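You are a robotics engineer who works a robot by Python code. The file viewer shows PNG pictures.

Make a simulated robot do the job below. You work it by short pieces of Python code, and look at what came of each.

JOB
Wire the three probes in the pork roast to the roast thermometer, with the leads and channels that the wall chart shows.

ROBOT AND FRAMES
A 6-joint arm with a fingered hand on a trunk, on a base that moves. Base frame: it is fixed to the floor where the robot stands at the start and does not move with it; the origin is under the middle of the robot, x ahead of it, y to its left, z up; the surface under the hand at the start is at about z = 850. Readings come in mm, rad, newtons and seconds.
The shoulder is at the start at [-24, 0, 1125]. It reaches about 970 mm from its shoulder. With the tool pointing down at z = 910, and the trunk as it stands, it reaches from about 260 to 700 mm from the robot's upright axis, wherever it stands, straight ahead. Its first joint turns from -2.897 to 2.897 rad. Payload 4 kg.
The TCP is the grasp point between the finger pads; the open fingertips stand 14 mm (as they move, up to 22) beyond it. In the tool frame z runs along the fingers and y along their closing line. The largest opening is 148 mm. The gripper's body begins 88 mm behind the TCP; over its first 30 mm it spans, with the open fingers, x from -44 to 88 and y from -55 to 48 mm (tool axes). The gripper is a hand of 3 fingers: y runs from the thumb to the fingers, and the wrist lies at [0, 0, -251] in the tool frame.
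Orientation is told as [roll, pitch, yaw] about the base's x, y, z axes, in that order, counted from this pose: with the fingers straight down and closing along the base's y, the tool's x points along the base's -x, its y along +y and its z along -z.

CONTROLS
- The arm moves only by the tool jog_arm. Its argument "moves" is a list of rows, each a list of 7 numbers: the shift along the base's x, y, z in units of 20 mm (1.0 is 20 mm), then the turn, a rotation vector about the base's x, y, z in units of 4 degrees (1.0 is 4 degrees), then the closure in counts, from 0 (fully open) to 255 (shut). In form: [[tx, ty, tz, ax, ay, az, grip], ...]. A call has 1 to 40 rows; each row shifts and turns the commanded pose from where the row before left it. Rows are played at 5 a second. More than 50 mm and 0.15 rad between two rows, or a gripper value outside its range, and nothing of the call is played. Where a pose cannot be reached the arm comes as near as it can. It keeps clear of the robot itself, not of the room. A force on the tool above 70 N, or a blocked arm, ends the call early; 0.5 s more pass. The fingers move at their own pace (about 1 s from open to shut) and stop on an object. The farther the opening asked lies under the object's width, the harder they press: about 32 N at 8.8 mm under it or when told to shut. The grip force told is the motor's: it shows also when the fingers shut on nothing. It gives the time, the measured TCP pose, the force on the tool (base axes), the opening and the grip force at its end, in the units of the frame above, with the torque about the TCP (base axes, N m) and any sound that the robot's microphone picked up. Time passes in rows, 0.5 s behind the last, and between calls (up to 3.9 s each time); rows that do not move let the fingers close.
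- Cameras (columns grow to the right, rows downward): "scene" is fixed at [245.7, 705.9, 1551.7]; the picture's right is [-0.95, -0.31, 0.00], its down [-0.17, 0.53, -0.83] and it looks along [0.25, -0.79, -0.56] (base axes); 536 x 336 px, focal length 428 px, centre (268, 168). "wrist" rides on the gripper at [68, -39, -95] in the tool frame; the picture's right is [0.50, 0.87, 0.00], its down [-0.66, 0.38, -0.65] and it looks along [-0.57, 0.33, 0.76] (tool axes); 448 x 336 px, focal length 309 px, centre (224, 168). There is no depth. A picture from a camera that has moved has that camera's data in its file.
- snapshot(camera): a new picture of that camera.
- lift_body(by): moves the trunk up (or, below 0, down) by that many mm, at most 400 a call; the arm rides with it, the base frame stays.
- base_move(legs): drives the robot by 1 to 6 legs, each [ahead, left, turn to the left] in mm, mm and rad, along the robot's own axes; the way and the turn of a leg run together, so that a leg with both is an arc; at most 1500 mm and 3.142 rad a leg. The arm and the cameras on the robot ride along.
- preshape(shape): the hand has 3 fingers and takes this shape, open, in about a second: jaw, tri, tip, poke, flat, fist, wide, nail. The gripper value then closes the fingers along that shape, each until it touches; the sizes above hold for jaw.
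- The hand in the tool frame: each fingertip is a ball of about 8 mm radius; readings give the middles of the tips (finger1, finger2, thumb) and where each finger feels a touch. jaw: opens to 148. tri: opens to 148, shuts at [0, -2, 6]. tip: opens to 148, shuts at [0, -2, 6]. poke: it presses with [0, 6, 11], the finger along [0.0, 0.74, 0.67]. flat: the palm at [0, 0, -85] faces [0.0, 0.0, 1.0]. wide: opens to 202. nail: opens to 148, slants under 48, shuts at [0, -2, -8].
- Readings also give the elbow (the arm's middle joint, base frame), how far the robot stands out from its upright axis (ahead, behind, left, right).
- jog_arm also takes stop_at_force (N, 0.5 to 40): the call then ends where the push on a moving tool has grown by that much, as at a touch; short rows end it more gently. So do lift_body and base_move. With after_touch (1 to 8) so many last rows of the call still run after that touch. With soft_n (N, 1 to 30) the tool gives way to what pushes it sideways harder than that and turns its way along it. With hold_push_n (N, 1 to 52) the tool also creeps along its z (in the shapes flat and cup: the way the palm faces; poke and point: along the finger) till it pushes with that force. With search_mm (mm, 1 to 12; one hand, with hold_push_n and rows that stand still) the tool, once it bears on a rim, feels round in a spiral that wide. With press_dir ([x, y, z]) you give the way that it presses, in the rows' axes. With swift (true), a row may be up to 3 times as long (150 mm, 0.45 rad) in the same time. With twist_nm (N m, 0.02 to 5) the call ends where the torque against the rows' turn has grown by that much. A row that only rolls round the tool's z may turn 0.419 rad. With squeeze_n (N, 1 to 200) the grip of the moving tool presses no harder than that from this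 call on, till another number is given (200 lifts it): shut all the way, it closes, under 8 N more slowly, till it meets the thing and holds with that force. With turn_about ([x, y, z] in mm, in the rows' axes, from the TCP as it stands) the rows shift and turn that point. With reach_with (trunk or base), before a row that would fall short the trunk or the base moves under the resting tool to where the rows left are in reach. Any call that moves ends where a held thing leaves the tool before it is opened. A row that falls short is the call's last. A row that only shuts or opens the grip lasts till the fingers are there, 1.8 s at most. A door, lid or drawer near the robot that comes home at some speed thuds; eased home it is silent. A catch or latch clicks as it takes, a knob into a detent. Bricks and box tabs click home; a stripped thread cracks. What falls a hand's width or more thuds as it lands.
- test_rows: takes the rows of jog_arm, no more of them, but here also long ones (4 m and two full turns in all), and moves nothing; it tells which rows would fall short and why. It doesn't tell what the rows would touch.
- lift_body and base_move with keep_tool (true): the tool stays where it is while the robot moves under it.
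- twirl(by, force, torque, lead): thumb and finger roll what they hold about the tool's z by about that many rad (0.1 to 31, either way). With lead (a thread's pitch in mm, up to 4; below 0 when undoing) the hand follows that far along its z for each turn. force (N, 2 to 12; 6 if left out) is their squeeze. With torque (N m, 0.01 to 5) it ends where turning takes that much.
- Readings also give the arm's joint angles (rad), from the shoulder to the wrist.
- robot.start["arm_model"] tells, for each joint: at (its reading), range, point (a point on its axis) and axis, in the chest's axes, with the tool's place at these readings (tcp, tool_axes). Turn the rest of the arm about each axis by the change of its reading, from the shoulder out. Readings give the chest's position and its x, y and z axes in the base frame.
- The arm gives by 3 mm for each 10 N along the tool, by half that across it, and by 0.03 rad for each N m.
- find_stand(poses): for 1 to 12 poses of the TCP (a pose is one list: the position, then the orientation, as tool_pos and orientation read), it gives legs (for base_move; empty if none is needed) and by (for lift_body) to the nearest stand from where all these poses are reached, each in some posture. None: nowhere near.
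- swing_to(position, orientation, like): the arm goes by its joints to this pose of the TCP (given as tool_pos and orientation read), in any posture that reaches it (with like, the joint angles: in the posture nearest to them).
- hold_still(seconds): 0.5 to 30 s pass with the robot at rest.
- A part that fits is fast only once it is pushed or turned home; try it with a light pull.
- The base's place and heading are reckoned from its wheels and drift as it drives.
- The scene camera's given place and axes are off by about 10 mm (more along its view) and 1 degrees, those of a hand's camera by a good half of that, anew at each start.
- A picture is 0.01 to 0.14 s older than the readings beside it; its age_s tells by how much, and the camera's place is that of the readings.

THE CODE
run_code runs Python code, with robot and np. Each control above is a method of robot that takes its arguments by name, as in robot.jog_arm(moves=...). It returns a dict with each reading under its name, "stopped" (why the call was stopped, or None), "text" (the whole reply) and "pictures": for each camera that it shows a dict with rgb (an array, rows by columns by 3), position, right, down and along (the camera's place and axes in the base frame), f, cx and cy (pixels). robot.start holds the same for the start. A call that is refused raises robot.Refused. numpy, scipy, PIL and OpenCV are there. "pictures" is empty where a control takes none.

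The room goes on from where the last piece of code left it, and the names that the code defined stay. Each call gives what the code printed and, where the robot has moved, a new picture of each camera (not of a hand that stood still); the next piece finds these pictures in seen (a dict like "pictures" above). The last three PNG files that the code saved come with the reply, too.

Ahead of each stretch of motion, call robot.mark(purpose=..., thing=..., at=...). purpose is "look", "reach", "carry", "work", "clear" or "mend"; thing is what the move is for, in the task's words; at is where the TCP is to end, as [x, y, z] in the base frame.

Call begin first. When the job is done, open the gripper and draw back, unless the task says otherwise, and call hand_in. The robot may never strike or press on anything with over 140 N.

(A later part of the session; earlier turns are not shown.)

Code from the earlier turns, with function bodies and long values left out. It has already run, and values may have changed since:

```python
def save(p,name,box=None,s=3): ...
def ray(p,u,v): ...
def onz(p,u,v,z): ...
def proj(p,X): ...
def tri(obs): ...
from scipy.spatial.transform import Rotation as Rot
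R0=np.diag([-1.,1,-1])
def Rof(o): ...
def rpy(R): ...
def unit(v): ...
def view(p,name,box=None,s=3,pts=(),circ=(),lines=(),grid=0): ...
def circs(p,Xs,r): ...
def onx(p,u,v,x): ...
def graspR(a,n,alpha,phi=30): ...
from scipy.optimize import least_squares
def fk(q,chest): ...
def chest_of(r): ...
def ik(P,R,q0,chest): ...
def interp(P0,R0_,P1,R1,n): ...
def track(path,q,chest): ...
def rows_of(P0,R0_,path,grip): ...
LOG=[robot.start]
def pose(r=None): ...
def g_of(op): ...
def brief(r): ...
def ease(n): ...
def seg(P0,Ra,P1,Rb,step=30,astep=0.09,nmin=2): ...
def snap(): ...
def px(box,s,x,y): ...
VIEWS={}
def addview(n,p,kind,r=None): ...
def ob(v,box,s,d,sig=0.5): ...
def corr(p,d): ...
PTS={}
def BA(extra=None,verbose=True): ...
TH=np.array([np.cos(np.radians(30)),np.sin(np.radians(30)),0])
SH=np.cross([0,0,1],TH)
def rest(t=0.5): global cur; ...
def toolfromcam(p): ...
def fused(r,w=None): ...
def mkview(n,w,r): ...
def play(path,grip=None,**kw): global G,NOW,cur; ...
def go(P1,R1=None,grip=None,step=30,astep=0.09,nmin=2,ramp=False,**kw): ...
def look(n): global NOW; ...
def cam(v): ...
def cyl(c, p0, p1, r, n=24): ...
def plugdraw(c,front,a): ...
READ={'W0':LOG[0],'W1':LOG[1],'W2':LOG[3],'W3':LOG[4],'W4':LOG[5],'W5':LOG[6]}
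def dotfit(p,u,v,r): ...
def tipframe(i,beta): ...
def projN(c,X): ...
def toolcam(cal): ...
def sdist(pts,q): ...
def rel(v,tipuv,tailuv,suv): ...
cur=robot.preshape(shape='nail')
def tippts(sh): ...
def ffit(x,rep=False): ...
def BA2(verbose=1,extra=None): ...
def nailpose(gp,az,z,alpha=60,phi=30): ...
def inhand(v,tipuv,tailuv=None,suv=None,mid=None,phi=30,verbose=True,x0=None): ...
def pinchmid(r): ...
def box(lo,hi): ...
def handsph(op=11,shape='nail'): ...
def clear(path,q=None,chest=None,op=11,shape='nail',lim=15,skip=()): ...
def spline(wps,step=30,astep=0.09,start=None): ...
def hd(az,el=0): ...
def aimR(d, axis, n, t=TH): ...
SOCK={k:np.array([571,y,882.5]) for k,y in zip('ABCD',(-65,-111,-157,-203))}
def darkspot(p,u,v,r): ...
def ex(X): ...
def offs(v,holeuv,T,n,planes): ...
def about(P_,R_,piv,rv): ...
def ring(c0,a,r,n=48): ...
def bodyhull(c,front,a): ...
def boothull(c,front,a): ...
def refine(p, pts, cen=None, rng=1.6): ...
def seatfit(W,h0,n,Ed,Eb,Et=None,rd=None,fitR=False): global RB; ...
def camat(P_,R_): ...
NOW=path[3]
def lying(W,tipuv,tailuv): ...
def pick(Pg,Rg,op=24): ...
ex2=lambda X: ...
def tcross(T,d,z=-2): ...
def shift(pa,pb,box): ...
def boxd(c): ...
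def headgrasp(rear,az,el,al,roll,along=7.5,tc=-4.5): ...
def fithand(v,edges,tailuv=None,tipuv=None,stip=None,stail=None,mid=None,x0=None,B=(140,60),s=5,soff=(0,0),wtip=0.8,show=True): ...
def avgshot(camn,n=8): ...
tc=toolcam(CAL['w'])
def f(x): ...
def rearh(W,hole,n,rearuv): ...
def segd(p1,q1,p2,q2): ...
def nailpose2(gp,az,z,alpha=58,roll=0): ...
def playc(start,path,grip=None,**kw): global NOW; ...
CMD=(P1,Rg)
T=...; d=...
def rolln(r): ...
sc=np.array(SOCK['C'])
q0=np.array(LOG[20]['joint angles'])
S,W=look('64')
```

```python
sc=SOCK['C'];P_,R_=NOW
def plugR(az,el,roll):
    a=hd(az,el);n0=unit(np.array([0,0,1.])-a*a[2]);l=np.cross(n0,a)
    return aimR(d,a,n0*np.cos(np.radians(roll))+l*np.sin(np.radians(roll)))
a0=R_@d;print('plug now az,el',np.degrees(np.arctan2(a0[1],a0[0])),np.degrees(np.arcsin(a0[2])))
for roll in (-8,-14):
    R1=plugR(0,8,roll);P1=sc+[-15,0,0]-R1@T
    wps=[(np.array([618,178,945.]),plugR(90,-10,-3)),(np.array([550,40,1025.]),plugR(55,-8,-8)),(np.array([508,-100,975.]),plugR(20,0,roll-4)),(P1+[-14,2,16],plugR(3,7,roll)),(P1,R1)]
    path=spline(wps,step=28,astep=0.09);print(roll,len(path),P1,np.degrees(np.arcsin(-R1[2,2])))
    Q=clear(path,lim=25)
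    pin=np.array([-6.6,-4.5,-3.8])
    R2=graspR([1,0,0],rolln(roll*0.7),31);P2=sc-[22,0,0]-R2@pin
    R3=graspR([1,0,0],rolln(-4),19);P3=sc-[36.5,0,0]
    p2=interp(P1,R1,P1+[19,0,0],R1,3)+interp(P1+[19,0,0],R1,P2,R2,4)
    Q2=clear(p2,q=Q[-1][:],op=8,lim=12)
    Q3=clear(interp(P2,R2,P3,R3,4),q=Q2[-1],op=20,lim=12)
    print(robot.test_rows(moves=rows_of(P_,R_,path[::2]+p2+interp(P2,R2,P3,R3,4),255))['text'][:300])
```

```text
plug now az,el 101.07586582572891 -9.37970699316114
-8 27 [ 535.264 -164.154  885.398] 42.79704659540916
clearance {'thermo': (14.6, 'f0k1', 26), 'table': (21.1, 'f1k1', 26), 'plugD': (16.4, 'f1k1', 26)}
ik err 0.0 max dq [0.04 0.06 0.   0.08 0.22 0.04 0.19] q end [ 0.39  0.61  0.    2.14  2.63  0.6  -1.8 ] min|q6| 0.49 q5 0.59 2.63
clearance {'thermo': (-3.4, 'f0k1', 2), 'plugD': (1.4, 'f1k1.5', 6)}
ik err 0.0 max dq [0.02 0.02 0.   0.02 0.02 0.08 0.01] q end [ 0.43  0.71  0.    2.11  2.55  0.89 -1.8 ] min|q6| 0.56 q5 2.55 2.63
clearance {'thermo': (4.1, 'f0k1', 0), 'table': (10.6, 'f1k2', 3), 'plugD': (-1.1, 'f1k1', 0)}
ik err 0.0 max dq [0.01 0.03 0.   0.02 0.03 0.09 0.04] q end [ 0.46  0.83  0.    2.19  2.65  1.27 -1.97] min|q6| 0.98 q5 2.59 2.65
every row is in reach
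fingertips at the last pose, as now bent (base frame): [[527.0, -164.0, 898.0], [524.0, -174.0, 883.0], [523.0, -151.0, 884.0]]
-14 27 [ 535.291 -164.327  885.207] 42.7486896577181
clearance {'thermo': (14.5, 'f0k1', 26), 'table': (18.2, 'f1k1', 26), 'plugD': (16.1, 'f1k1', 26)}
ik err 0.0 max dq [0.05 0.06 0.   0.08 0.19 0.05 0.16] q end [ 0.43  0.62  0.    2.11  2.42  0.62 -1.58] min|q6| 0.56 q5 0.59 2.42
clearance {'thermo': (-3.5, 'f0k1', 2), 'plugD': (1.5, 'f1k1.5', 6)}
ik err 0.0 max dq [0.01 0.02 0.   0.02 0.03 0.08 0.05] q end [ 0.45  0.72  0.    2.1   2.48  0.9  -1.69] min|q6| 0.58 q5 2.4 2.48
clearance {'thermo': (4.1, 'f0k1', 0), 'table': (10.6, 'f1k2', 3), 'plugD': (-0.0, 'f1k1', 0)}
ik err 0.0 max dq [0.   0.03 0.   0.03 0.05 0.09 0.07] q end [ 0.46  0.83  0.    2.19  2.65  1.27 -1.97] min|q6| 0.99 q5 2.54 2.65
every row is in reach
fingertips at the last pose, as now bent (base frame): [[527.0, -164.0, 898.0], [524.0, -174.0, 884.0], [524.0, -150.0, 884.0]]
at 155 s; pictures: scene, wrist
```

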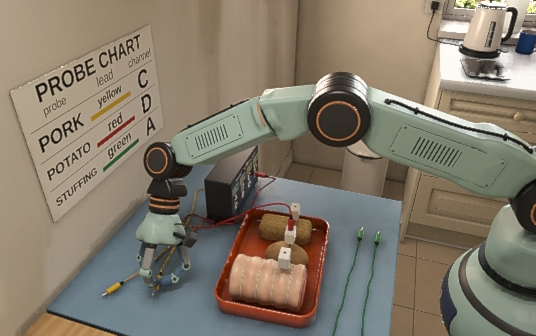

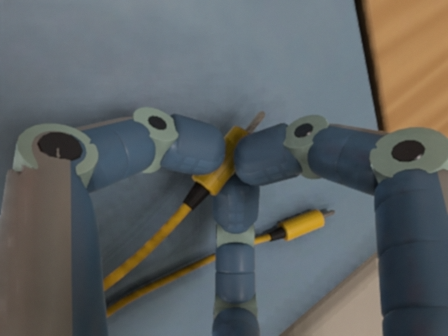

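```python
roll=-10
R1=plugR(0,8,roll);P1=sc+[-15,0,0]-R1@T
wps=[(np.array([618,178,945.]),plugR(90,-10,-3)),(np.array([550,40,1020.]),plugR(55,-8,-8)),(np.array([510,-100,972.]),plugR(20,0,roll-4)),(P1+[-13,2,16],plugR(3,7,roll)),(P1,R1)]
path=spline(wps,step=28,astep=0.09,start=CMD)
robot.mark(purpose='carry',thing='yellow lead plug to channel C',at=[float(v) for v in P1])
playc(CMD,path,255,squeeze_n=16);CMD=path[-1]
S,W=look('65');READ['W65']=cur
view(W,'a.png',(140,30,340,200),5,lines=plugdraw(tc,T-13*d,d),pts=[proj(W,sc)]);view(S,'b.png',(60,130,420,336),3)
```

```text
t: 161.1
tool_pos: [536.7, -164.8, 885.1]
orientation: [0.412, 0.732, -2.576]
wrist_force: [-0.4, -0.1, -0.1]
torque: [0.02, 0.02, 0.0]
gripper_width: 11.2
grip_force: 11.1
fingertips: [[8.9, 4.4, -9.2], [-10.5, 5.8, -8.6], [0.0, -14.7, -8.8]]
touch: [[4.9, 1.7, -2.3], [-8.8, -0.5, -3.7], [-4.4, -9.2, -5.0]]
joint angles: [0.398, 0.613, 0.0, 2.126, 2.56, 0.595, -1.719]
joints allow a turn about the tool's z of: [4.712, -1.222]
trunk travel left (down, up): [-275.0, 42.0]
chest position: [-54.8, -0.5, 1129.7]
log 73 fused [ 536.8 -164.5  885.3] aim [ 535.3 -164.2  885.3]
pose [ 536.9 -164.6  885. ]
at 161 s; pictures: scene, wrist, a.png, b.png
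```

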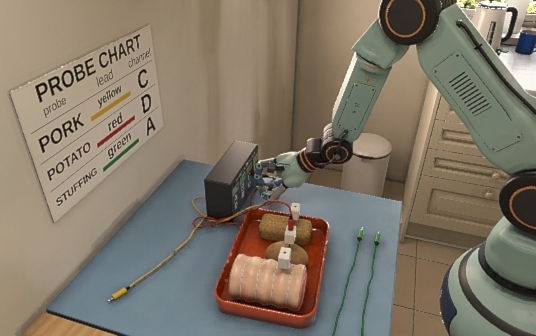

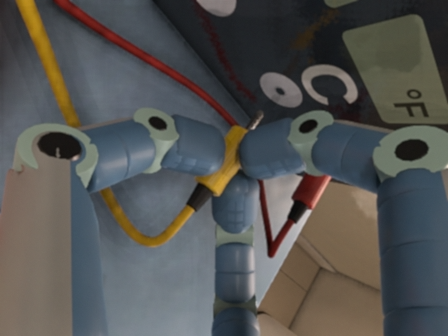

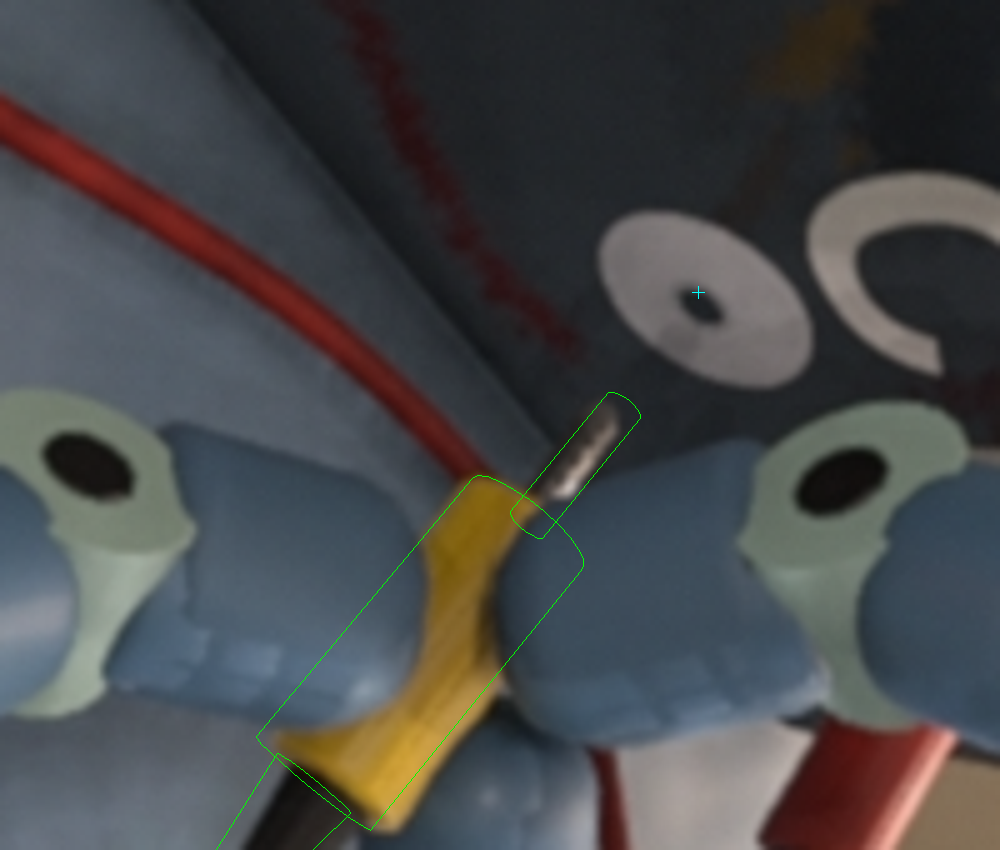

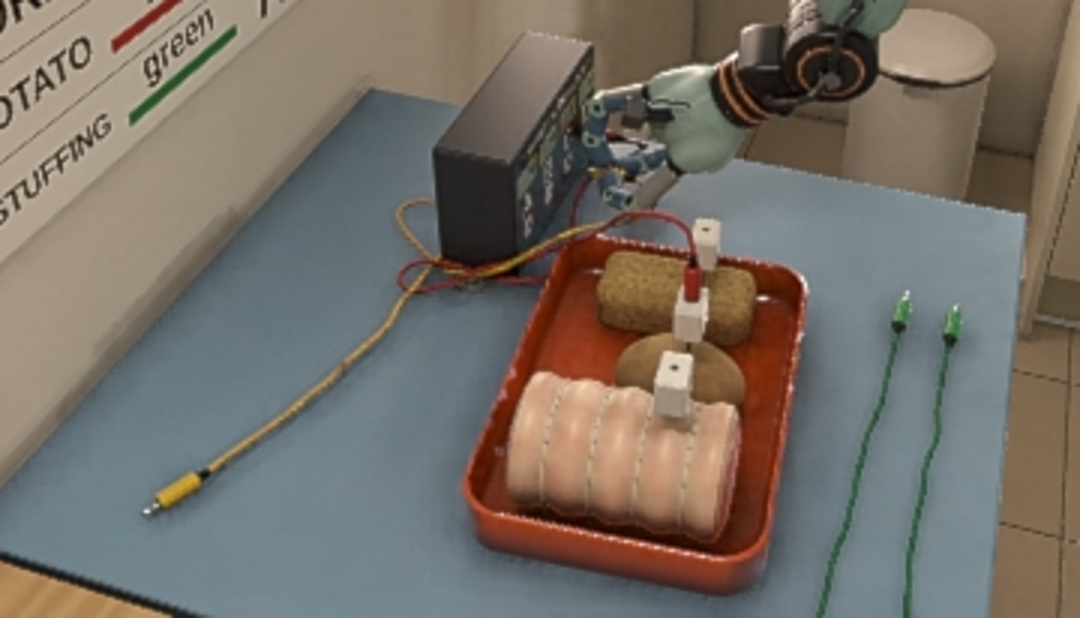

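```python
Sa=dict(S);Sa['rgb']=np.clip(255*(avgshot('scene')/255)**0.7,0,255).astype(np.uint8)
Wa=dict(W);Wa['rgb']=np.clip(255*(avgshot('wrist')/255)**0.7,0,255).astype(np.uint8)
P_,R_=NOW
view(Sa,'b.png',(235,165,285,205),20,pts=[proj(S,sc),proj(S,P_+R_@T),proj(S,P_+R_@(T-50.8*d))],grid=5)
view(Wa,'a.png',(175,65,315,225),6,grid=10)
ts=[rest(0.5)['touch'] for _ in range(1)];print(ts)
```

```text
[[[5.1, 1.1, -2.7], [-9.4, 0.2, -4.2], [-3.1, -9.6, -4.7]]]
at 162 s; pictures: scene, wrist, b.png, a.png
```

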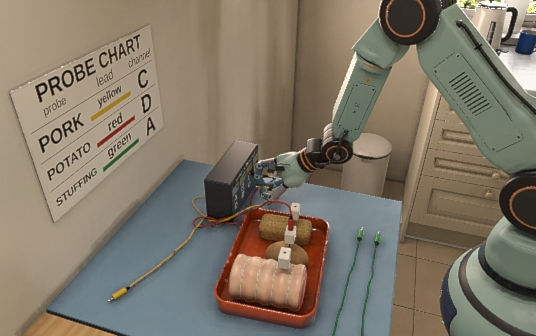

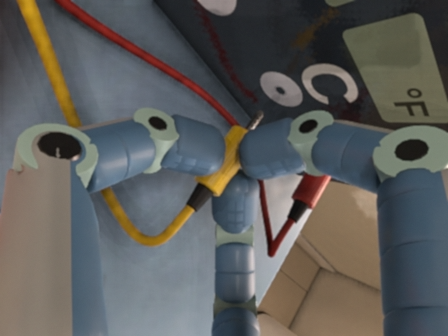

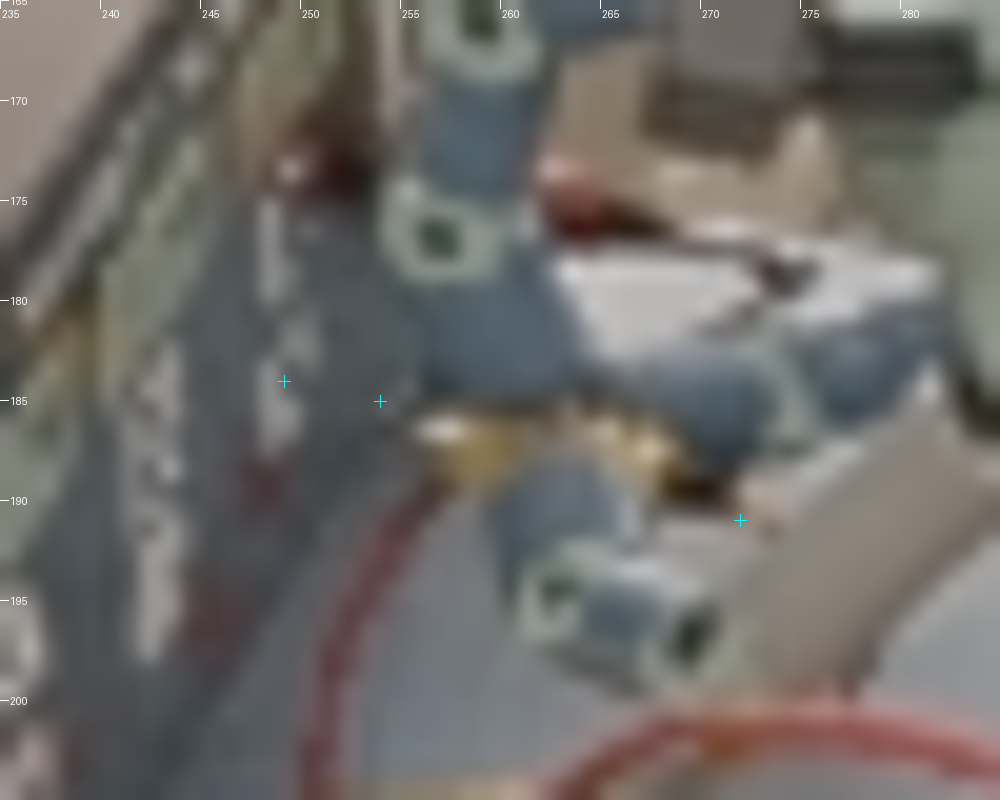

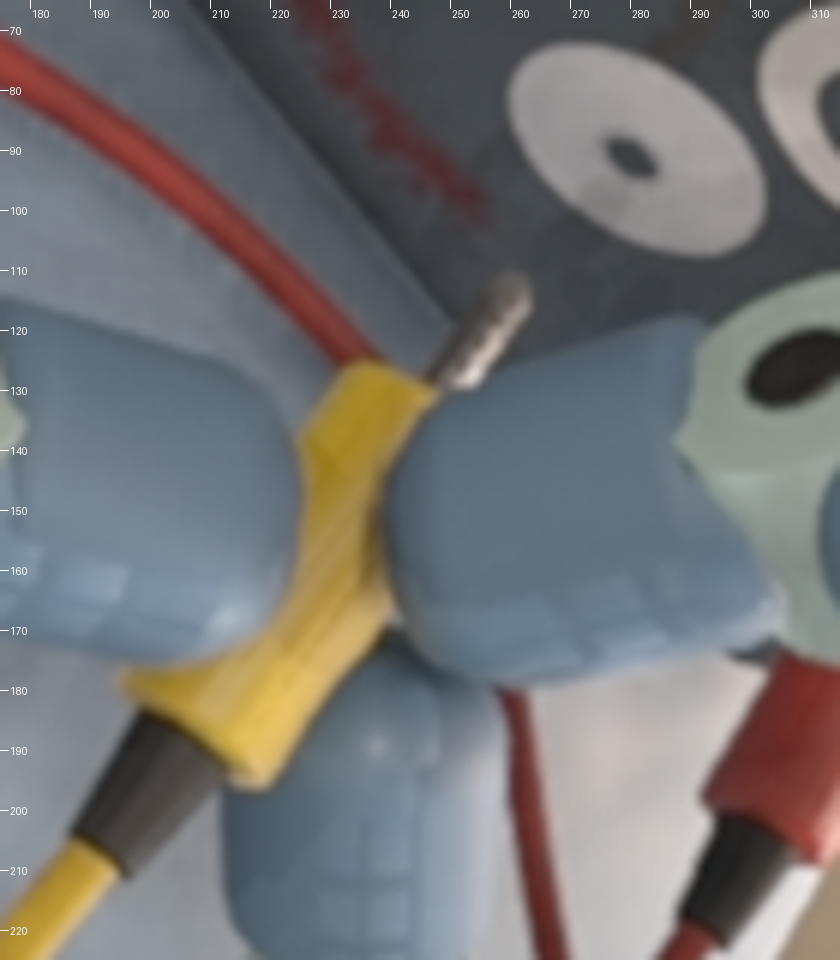

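```python
RB=5.7
B3=(175,65)
mid=(pinchmid(LOG[73])+pinchmid(cur))/2
T,d=fithand('65',[(121,680),(262,786),(300,436),(350,362),(320,695),(385,625)],(100,856),(519,280),None,np.array([271.6,189.9]),mid,B=B3,s=6,soff=(0,0),x0=np.r_[T,d])
RB=6
P_,R_=NOW;a0=R_@d;print('plug az,el',np.degrees(np.arctan2(a0[1],a0[0])),np.degrees(np.arcsin(a0[2])),'tip',P_+R_@T)
hu=darkspot(W,*px(B3,6,632,158),7);print(hu)
h=offs('65',hu,T,[1,0,0],[572,572.8,573.6,574.5])
Ed=np.array([px(B3,6,*e) for e in [(508,105),(525,60),(575,42),(650,58),(720,108),(767,195),(750,240),(700,256),(630,238),(555,190),(520,145)]])
def fd(x): return sdist(projN(W,ring(x,np.array([1.,0,0]),10.6)),Ed)
sol=least_squares(fd,sc);print('disc',sol.x,sol.fun.round(1),proj(W,sol.x))
```

```text
tip [15.4  4.1 16.9] dir [0.671 0.264 0.693] alpha 45.8 yaw -6.2 tcross (np.float64(-4.1), np.float64(-1.2)) res [-0.   0.7  0.8  0.6  1.6 -0.6  3.   0.5  0.3 -0.3 -0.4  0.6  0.2 -0.7
 -0.6  0.9]
pinch to front 18.7
plug az,el 1.0802207612432437 3.137972237249941 tip [ 559.998 -162.441  884.98 ]
(np.float64(280.18342137728155), np.float64(91.4333712924008))
plane 572 hole [ 572.  -163.4  887. ] hole-tip [12.  -0.9  2. ]
plane 572.8 hole [ 572.8 -164.   886. ] hole-tip [12.8 -1.6  1. ]
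plane 573.6 hole [ 573.6 -164.7  884.9] hole-tip [13.6 -2.3 -0.1]
plane 574.5 hole [ 574.5 -165.5  883.8] hole-tip [14.5 -3.1 -1.2]
disc [ 572.456 -163.332  886.939] [ 0.1 -0.3 -0.1  0.3  0.1 -0.  -0.  -0.  -0.3  0.2  0.3] [280.678  90.653]
at 162 s; pictures: a.png
```

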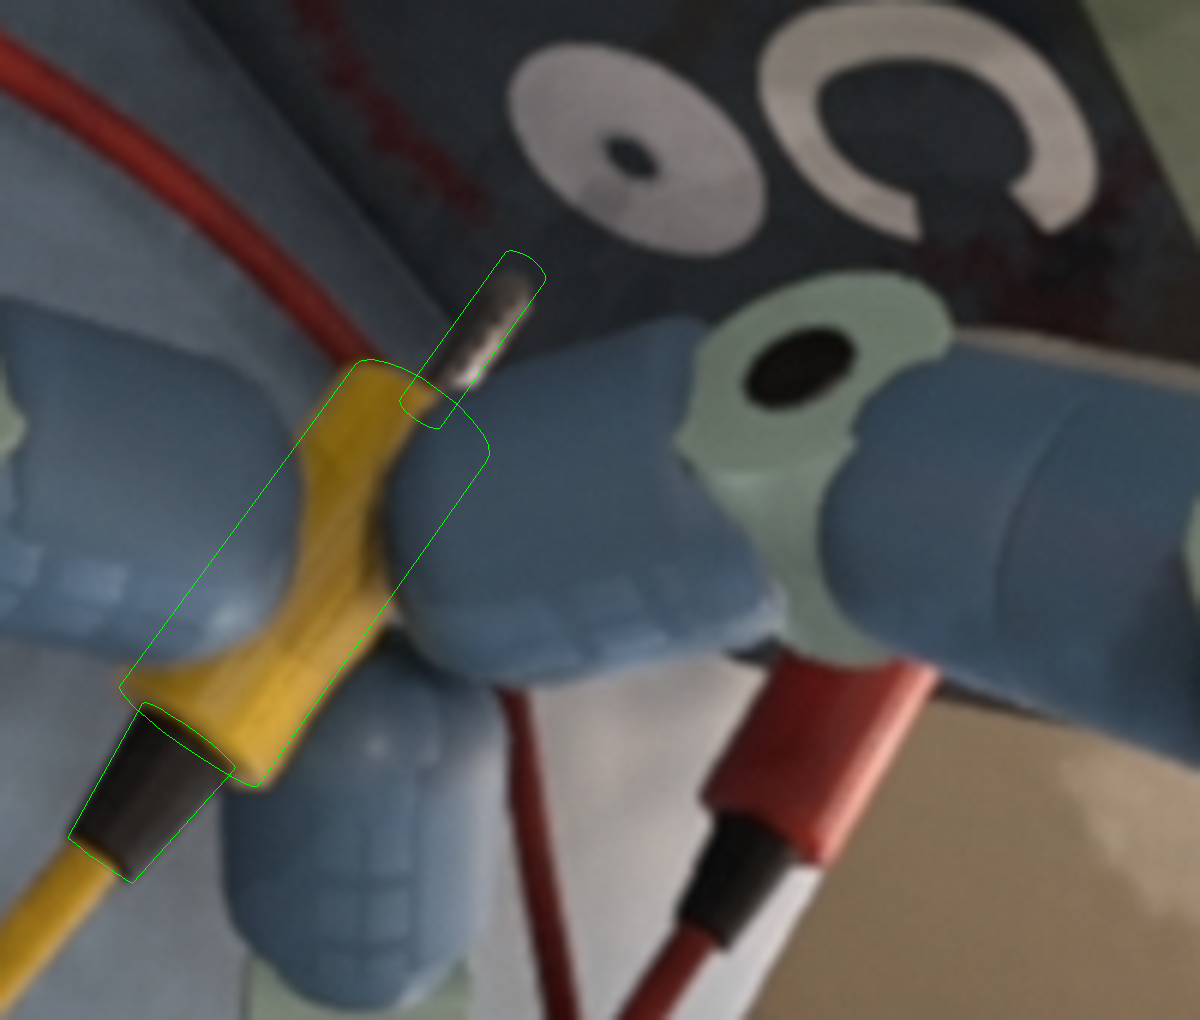

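```python
P_,R_=NOW
Pa=P_+[8,-0.9,1.9];Pb=P_+[17,-0.9,1.9]
path=interp(P_,R_,Pa,R_,3)+interp(Pa,R_,Pb,R_,6)
robot.mark(purpose='work',thing='yellow lead plug into channel C',at=[float(v) for v in Pb])
play(path,255,stop_at_force=3)
S,W=look('66');READ['W66']=cur
P_,R_=NOW;print('tip',P_+R_@T)
Wa=dict(W);Wa['rgb']=np.clip(255*(avgshot('wrist')/255)**0.7,0,255).astype(np.uint8)
view(Wa,'a.png',(175,65,315,225),6,lines=plugdraw(tc,T-13*d,d))
```

```text
t: 163.8
tool_pos: [548.2, -163.9, 888.6]
orientation: [0.412, 0.732, -2.574]
wrist_force: [-0.9, 0.6, -0.5]
torque: [0.0, -0.01, 0.02]
gripper_width: 11.2
grip_force: 14.8
fingertips: [[8.3, 5.3, -9.9], [-10.5, 5.8, -8.6], [0.0, -14.7, -8.8]]
touch: [[4.3, 0.1, -3.1], [-8.7, -0.1, -3.2], [-4.8, -8.1, -4.5]]
joint angles: [0.389, 0.618, 0.0, 2.094, 2.55, 0.569, -1.698]
joints allow a turn about the tool's z of: [4.712, -1.222]
trunk travel left (down, up): [-275.0, 42.0]
chest position: [-54.8, -0.5, 1129.7]
stopped in row 8: the force on the tool changed by as much as was asked; the commanded pose now lies on the row's line, as far along as the tool got
log 75 fused [ 547.8 -164.2  888. ] aim [ 553.9 -165.5  886.9]
pose [ 547.5 -164.5  887.4]
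tip [ 570.569 -162.238  887.363]
at 164 s; pictures: scene, wrist, a.png
```

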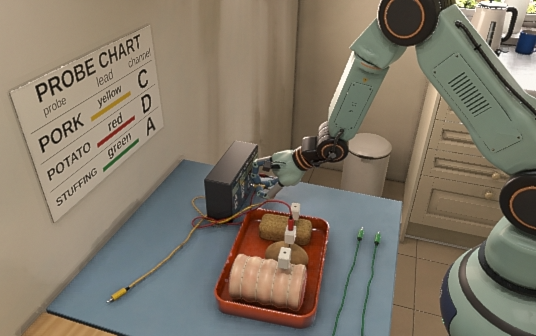

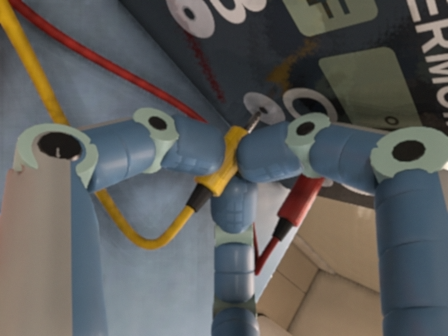

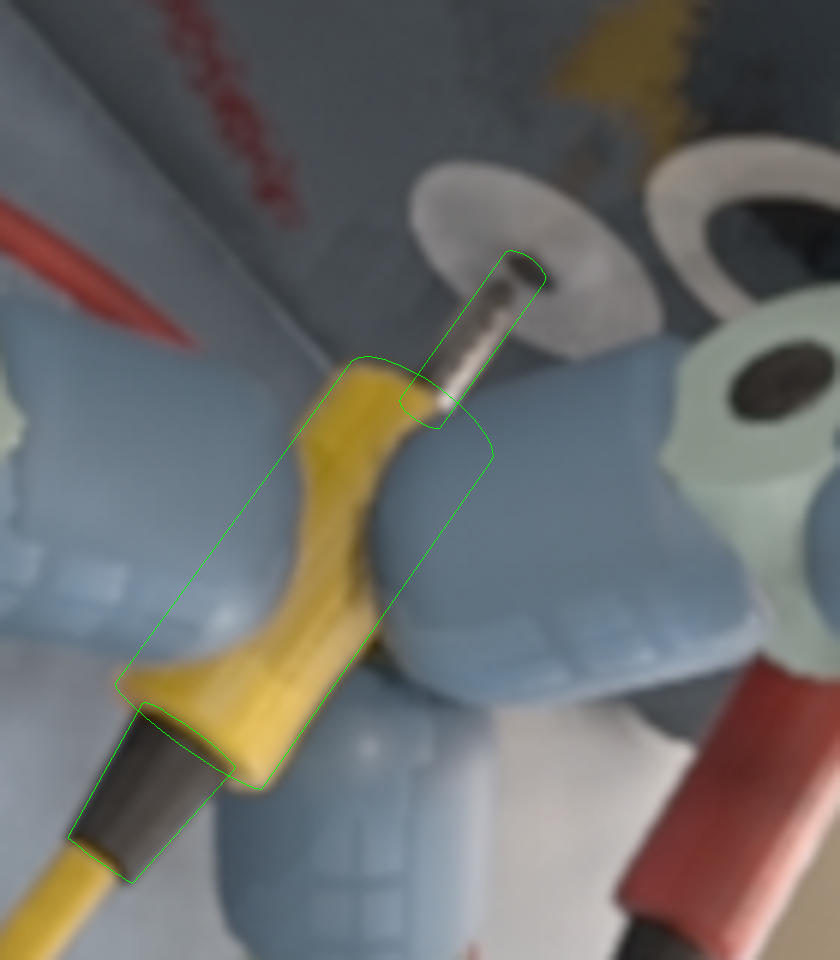

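```python
P_,R_=NOW
Pb=P_+[9,-0.5,0]
path=interp(P_,R_,Pb,R_,9)
robot.mark(purpose='work',thing='yellow lead plug into channel C',at=[float(v) for v in P_+[6,-0.5,0]])
play(path,255,stop_at_force=7)
S,W=look('67');READ['W67']=cur
P_,R_=NOW;print('tip',P_+R_@T)
Wa=dict(W);Wa['rgb']=np.clip(255*(avgshot('wrist')/255)**0.7,0,255).astype(np.uint8)
view(Wa,'a.png',(175,65,315,225),6,lines=plugdraw(tc,T-13*d,d))
```

```text
t: 165.6
tool_pos: [549.8, -164.1, 888.1]
orientation: [0.412, 0.732, -2.574]
wrist_force: [-1.7, -0.6, 0.7]
torque: [0.02, 0.02, -0.02]
gripper_width: 10.6
grip_force: 16.3
fingertips: [[8.0, 3.3, -9.8], [-11.4, 5.4, -8.9], [0.0, -14.7, -8.8]]
touch: [[2.4, 0.1, -2.5], [-9.4, -0.3, -4.5], [-3.1, -10.3, -5.7]]
joint angles: [0.389, 0.618, 0.0, 2.091, 2.548, 0.567, -1.695]
joints allow a turn about the tool's z of: [4.712, -1.222]
trunk travel left (down, up): [-275.0, 42.0]
chest position: [-55.0, -0.5, 1129.7]
stopped in row 7: the force on the tool changed by as much as was asked; the commanded pose now lies on the row's line, as far along as the tool got
log 76 fused [ 549.  -164.5  888.1] aim [ 556.5 -165.   887.4]
pose [ 548.8 -164.6  887.9]
tip [ 571.919 -162.429  887.924]
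at 166 s; pictures: scene, wrist, a.png
```

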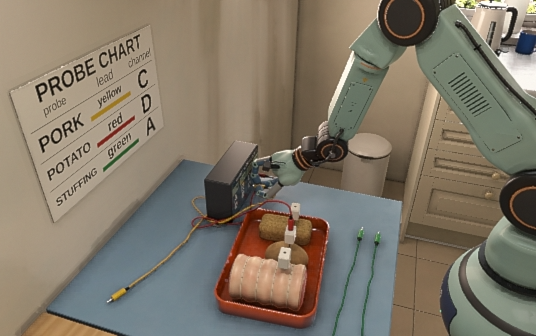

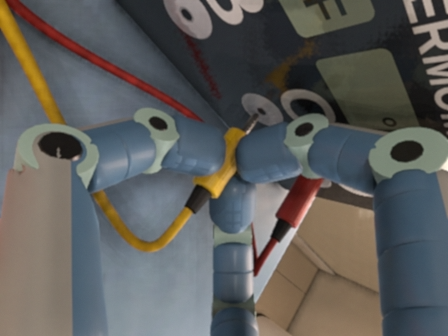

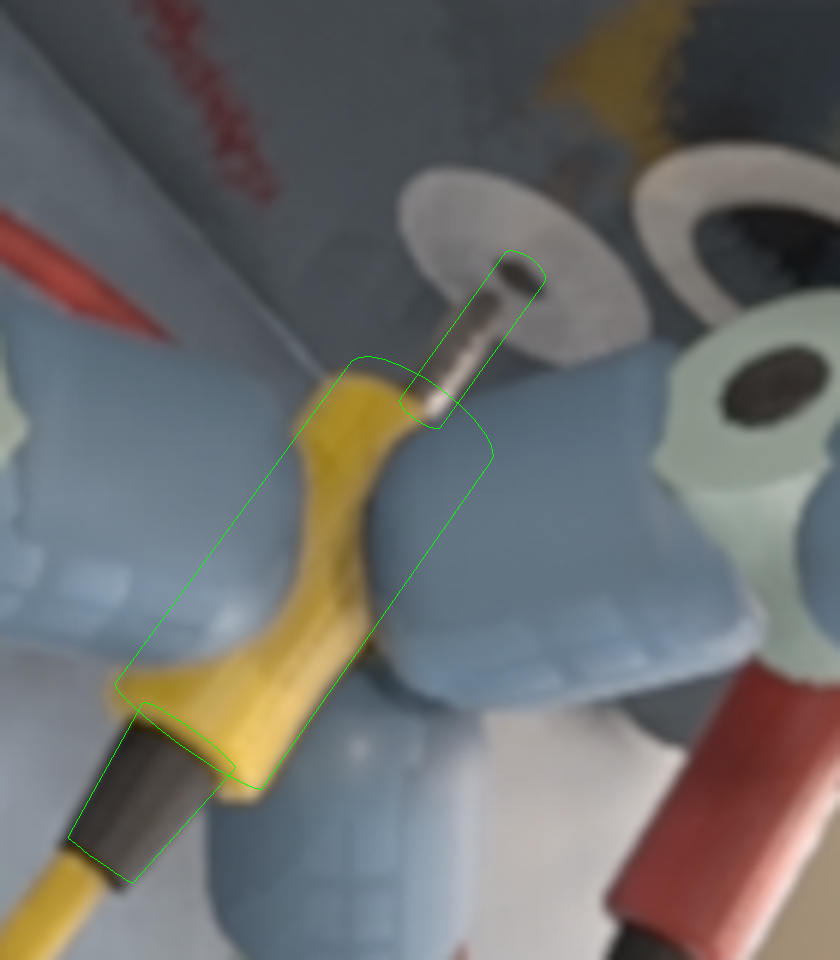

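```python
view(Wa,'a.png',(235,85,295,145),16,grid=5)
Ed=np.array([px(B3,6,*e) for e in [(398,215),(410,182),(455,168),(530,183),(600,232),(651,320),(640,352),(540,348),(435,290),(408,255)]])
def fd(x): return np.r_[sdist(projN(W,ring(x,np.array([1.,0,0]),10.6)),Ed),(x[0]-572.5)/0.5]
sol=least_squares(fd,sc);hc=sol.x;print('disc',hc,sol.fun.round(1),proj(W,hc))
o,dd=ray(W,*px(B3,6,482,311));c=o+dd*(hc[0]-1.75-o[0])/dd[0];print('tip ball',c,'hole-tip',hc-c)
```

```text
disc [ 572.621 -162.968  886.967] [-0.1 -0.8 -0.7  0.5  0.4 -0.  -0.5 -1.3  0.7  0.7  0.2] [261.84 110.19]
tip ball [ 570.871 -165.231  882.301] hole-tip [1.75  2.263 4.666]
at 166 s; pictures: a.png
```

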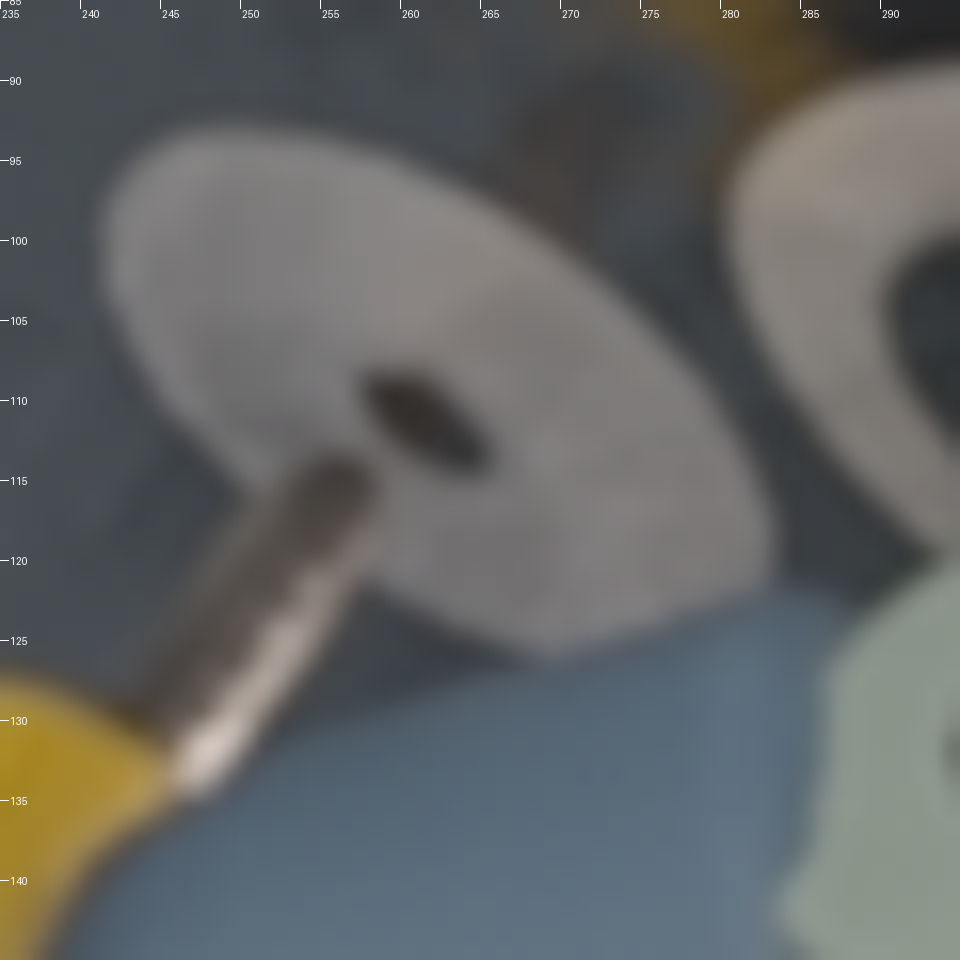

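```python
from PIL import Image
ims=[]
for v in ('W18','W19','W20'):
    c=dict(cam(v));c['rgb']=np.clip(255*(c['rgb']/255.)**0.7,0,255).astype(np.uint8)
    ims.append(view(c,None,(215,75,295,165),6))
im=Image.new('RGB',(480*3,540));[im.paste(i,(480*k,0)) for k,i in enumerate(ims)];im.save('c.png')
Sa=dict(S);Sa['rgb']=np.clip(255*(avgshot('scene',12)/255)**0.7,0,255).astype(np.uint8)
view(Sa,'b.png',(238,168,278,200),24,pts=[proj(S,hc),proj(S,c_) if False else proj(S,np.array([570.9,-165.2,882.3])),proj(S,P_+R_@(T-52*d))],grid=5)
print(rest(1.0)['mean force'],cur['torque'],cur['touch'])
```

```text
[-2.06, 0.07, 0.42] [0.02, 0.0, -0.01] [[3.8, 0.5, -2.6], [-9.8, 0.1, -5.3], [-2.8, -9.2, -7.4]]
at 167 s; pictures: scene, wrist, c.png, b.png
```

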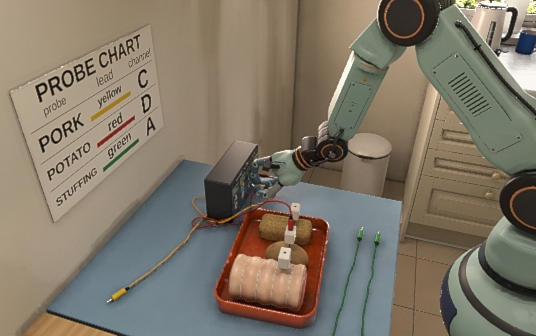

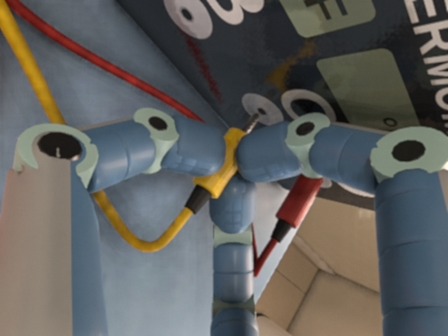

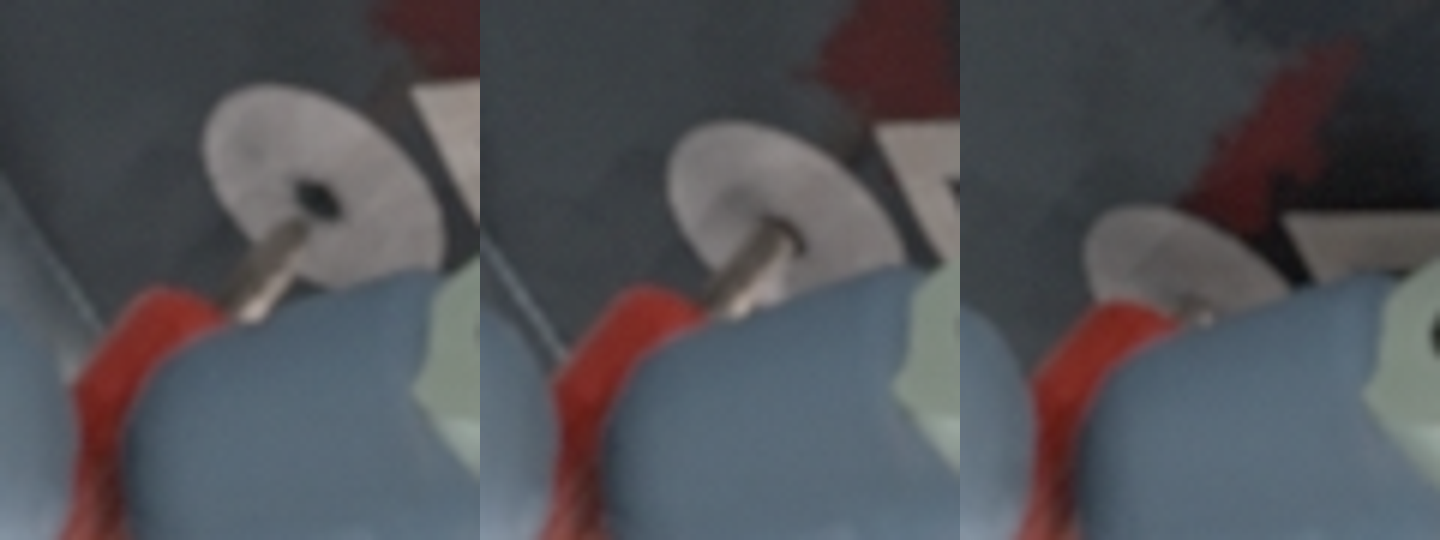

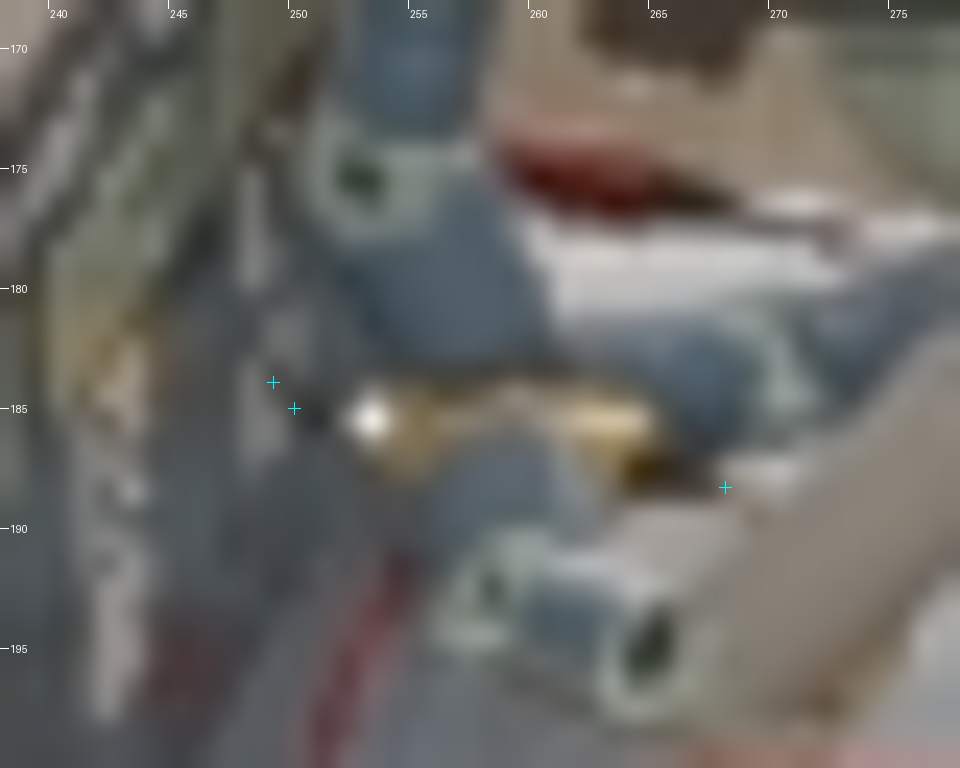

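```python
RB=5.7
Wa=dict(W);Wa['rgb']=np.clip(255*(avgshot('wrist',10)/255)**0.55,0,255).astype(np.uint8)
E=np.array([px(B3,6,*e) for e in [(107,695),(252,797),(292,428),(335,377),(320,700),(372,635)]])
tipuv=np.array([257.2,113.6]);tailuv=np.array(px(B3,6,90,866))
mid=np.array([-6.3,-4.8,-5.7])
P_,R_=NOW
def fitdepth(xt):
    def f(x):
        Tt=x[:3];dd=unit(x[3:6]);e=mid-Tt
        r=[[np.linalg.norm(x[3:6])-1],sdist(bodyhull(tc,Tt-13*dd,dd),E)/0.6,(proj(tc,Tt-50.8*dd)-tailuv)/0.8,(proj(tc,Tt-0.8*dd)-tipuv)/0.6,(e-dd*(e@dd))/0.8]
        if xt: r.append([((P_+R_@Tt)[0]-xt)/0.05])
        return np.concatenate(r)
    s=least_squares(f,np.r_[T,d]);Tt=s.x[:3];dd=unit(s.x[3:6]);a=R_@dd
    print(xt,'tip',(P_+R_@Tt).round(1),'az,el',np.degrees([np.arctan2(a[1],a[0]),np.arcsin(a[2])]).round(1),'alpha',np.degrees(np.arctan2(dd@TH,dd[2])).round(1),'yaw',np.degrees(np.arcsin(dd@SH)).round(1),'cost',round(2*s.cost,1),'scene tip',proj(S,P_+R_@(Tt-4*dd)).round(1),'tail',proj(S,P_+R_@(Tt-50.8*dd)).round(1))
    return P_+R_@Tt,a
ims=[]
fitdepth(None)
for xt in (570,572.8):
    tp,a=fitdepth(xt);M=np.array([-1,1,1.]);xf=573.0
    fr=tp-13*a;frm=fr*M+[2*xf,0,0]
    ims.append(view(Wa,None,(215,50,325,150),6,lines=plugdraw(W,fr,a)[:2]+plugdraw(W,frm,a*M)[:2]))
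RB=6
im=Image.new('RGB',(1320,600));[im.paste(i,(660*k,0)) for k,i in enumerate(ims)];im.save('c.png')
```

```text
None tip [ 570.8 -162.4  886.6] az,el [-0.1 -0.5] alpha 42.2 yaw -4.7 cost 15.7 scene tip [251.3 184.6] tail [268.1 188. ]
570 tip [ 570.  -161.6  887.8] az,el [0.6 0.7] alpha 43.4 yaw -5.5 cost 23.8 scene tip [251.5 184.4] tail [268.4 188. ]
572.8 tip [ 572.7 -164.2  883.6] az,el [0.5 0. ] alpha 42.7 yaw -5.3 cost 97.7 scene tip [250.9 185. ] tail [267.7 188.4]
at 167 s; pictures: c.png
```

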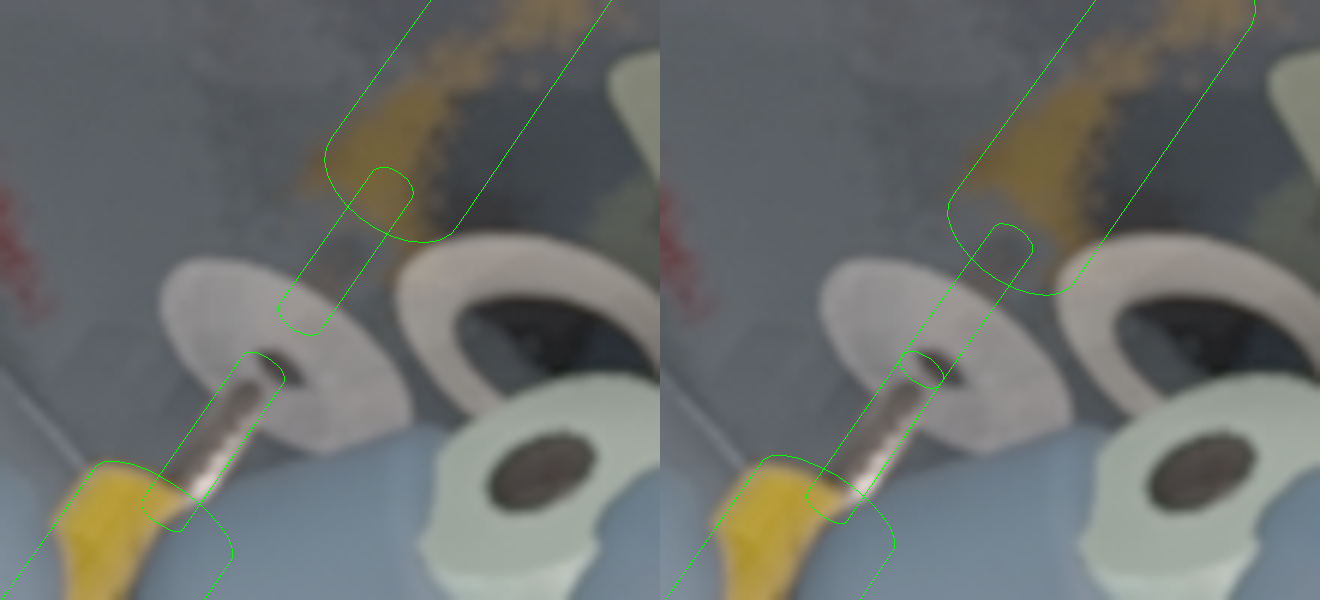

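```python
hu=darkspot(Wa,261.6,111.4,3.2);print(hu)
def onpl(uv,x): o,dd=ray(W,*uv);return o+dd*(x-o[0])/dd[0]
dl=onpl((261.6,111.3),572.2)-onpl((257.0,114.0),572.2);print(dl)
P_,R_=NOW
CMD=(P_+[0.6,0,0],R_)
Pa=P_+[-2,0,0];Pb=P_+[-2,dl[1],dl[2]];Pc=P_+[7,dl[1],dl[2]]
path=[(Pa,R_),(Pb,R_)]+interp(Pb,R_,Pc,R_,7)
robot.mark(purpose='work',thing='yellow lead plug into channel C',at=[float(v) for v in Pc])
playc(CMD,path,255,stop_at_force=6)
S,W=look('68');READ['W68']=cur
P_,R_=NOW;print('tip',P_+R_@T)
Wa=dict(W);Wa['rgb']=np.clip(255*(avgshot('wrist')/255)**0.6,0,255).astype(np.uint8)
view(Wa,'a.png',(175,65,315,225),6,lines=plugdraw(tc,T-13*d,d))
```

```text
(np.float64(261.6222596964587), np.float64(111.35834738617203))
[0.    1.622 4.271]
t: 168.8
tool_pos: [552.9, -162.2, 893.3]
orientation: [0.414, 0.732, -2.574]
wrist_force: [0.4, -0.3, 1.2]
torque: [-0.01, -0.01, -0.02]
gripper_width: 10.6
grip_force: 15.9
fingertips: [[7.8, 5.0, -10.0], [-10.3, 5.7, -8.7], [0.0, -14.7, -8.8]]
touch: [[4.2, 0.7, -3.2], [-9.8, -0.4, -4.7], [-2.3, -9.1, -6.5]]
joint angles: [0.384, 0.609, 0.0, 2.086, 2.543, 0.557, -1.686]
joints allow a turn about the tool's z of: [4.712, -1.222]
trunk travel left (down, up): [-275.0, 42.0]
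chest position: [-54.8, -0.4, 1129.7]
stopped in row 8: the force on the tool changed by as much as was asked; the commanded pose now lies on the row's line, as far along as the tool got
log 78 fused [ 552.3 -162.7  893.1] aim [ 555.8 -163.   892.2]
pose [ 551.9 -163.2  892.5]
tip [ 575.01  -160.917  892.533]
at 169 s; pictures: scene, wrist, a.png
```

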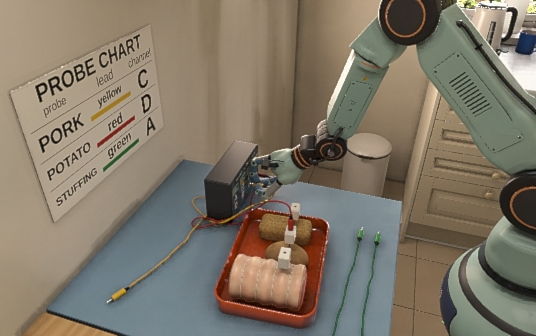

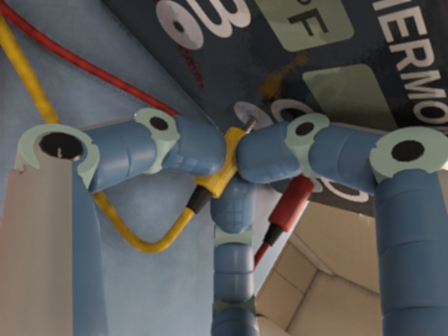

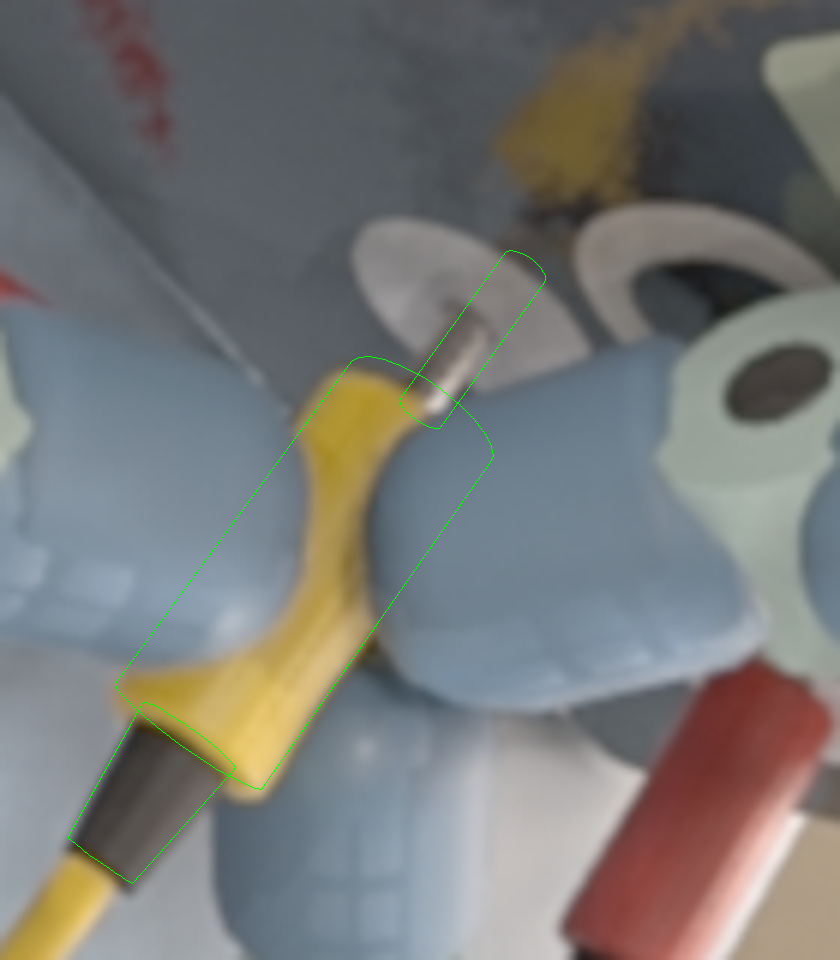

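```python
RB=5.7
E=np.array([px(B3,6,*e) for e in [(112,695),(255,797),(297,425),(342,374),(325,700),(372,635)]])
tailuv=np.array(px(B3,6,95,866));hu=np.array(px(B3,6,469,322))
P_,R_=NOW
Ed=np.array([px(B3,6,*e) for e in [(352,255),(365,227),(405,217),(470,230),(540,283),(588,350),(375,305),(420,350)]])
def fd(x): return np.r_[sdist(projN(W,ring(x,np.array([1.,0,0]),10.6)),Ed),(x[0]-572.6)/1.0]
s_=least_squares(fd,sc);print('disc',s_.x,s_.fun.round(1),proj(W,s_.x),hu)
for xh in (571.,572.2):
  h=onpl(hu,xh);ht=R_.T@(h-P_)
  for wm in (0.8,5):
    def f(x):
        Tt=x[:3];dd=unit(x[3:6]);e=mid-Tt;g=ht-Tt
        return np.concatenate([[np.linalg.norm(x[3:6])-1],sdist(bodyhull(tc,Tt-13*dd,dd),E)/0.6,(proj(tc,Tt-50.8*dd)-tailuv)/0.8,(g-dd*(g@dd))/0.3,(e-dd*(e@dd))/wm])
    s=least_squares(f,np.r_[T,d]);Tt=s.x[:3];dd=unit(s.x[3:6]);a=R_@dd
    print(xh,wm,'hole',h.round(1),'tip',(P_+R_@Tt).round(1),'az,el',np.degrees([np.arctan2(a[1],a[0]),np.arcsin(a[2])]).round(1),'alpha',np.degrees(np.arctan2(dd@TH,dd[2])).round(1),'yaw',np.degrees(np.arcsin(dd@SH)).round(1),'cost',round(2*s.cost,1),'tail',proj(S,P_+R_@(Tt-50.8*dd)).round(1))
RB=6
print('pinch',P_+R_@mid,'knuckle',P_+R_@(np.array(cur['fingertips'][0])+20.3*TH+[0,0,-6]))
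Sa=dict(S);Sa['rgb']=np.clip(255*(avgshot('scene',12)/255)**0.7,0,255).astype(np.uint8)
view(Sa,'b.png',(238,168,278,200),24,pts=[proj(S,sc),proj(S,sc-[47,0,0])],grid=5)
```

```text
disc [ 572.944 -163.298  886.959] [ 0.1 -0.4 -0.2  0.7 -0.2 -0.7 -0.2 -0.4  0.3] [253.753 117.892] [253.167 118.667]
571.0 0.8 hole [ 571.  -161.7  889.5] tip [ 573.9 -161.9  889.4] az,el [-1.5 -3.6] alpha 39.2 yaw -2.9 cost 13.5 tail [266.8 186.4]
571.0 5 hole [ 571.  -161.7  889.5] tip [ 572.1 -161.9  889.4] az,el [ -6.5 -11. ] alpha 32.2 yaw 2.5 cost 8.3 tail [266.5 185.3]
572.2 0.8 hole [ 572.2 -163.   887.4] tip [ 573.6 -163.   887.4] az,el [-3.5 -7.1] alpha 35.9 yaw -0.7 cost 17.6 tail [266.7 186.2]
572.2 5 hole [ 572.2 -163.   887.4] tip [ 572.4 -162.9  887.6] az,el [ -6.7 -11.6] alpha 31.6 yaw 2.8 cost 14.6 tail [266.5 185.5]
pinch [ 542.519 -161.225  890.733] knuckle [ 560.133 -166.762  924.892]
at 169 s; pictures: b.png
```

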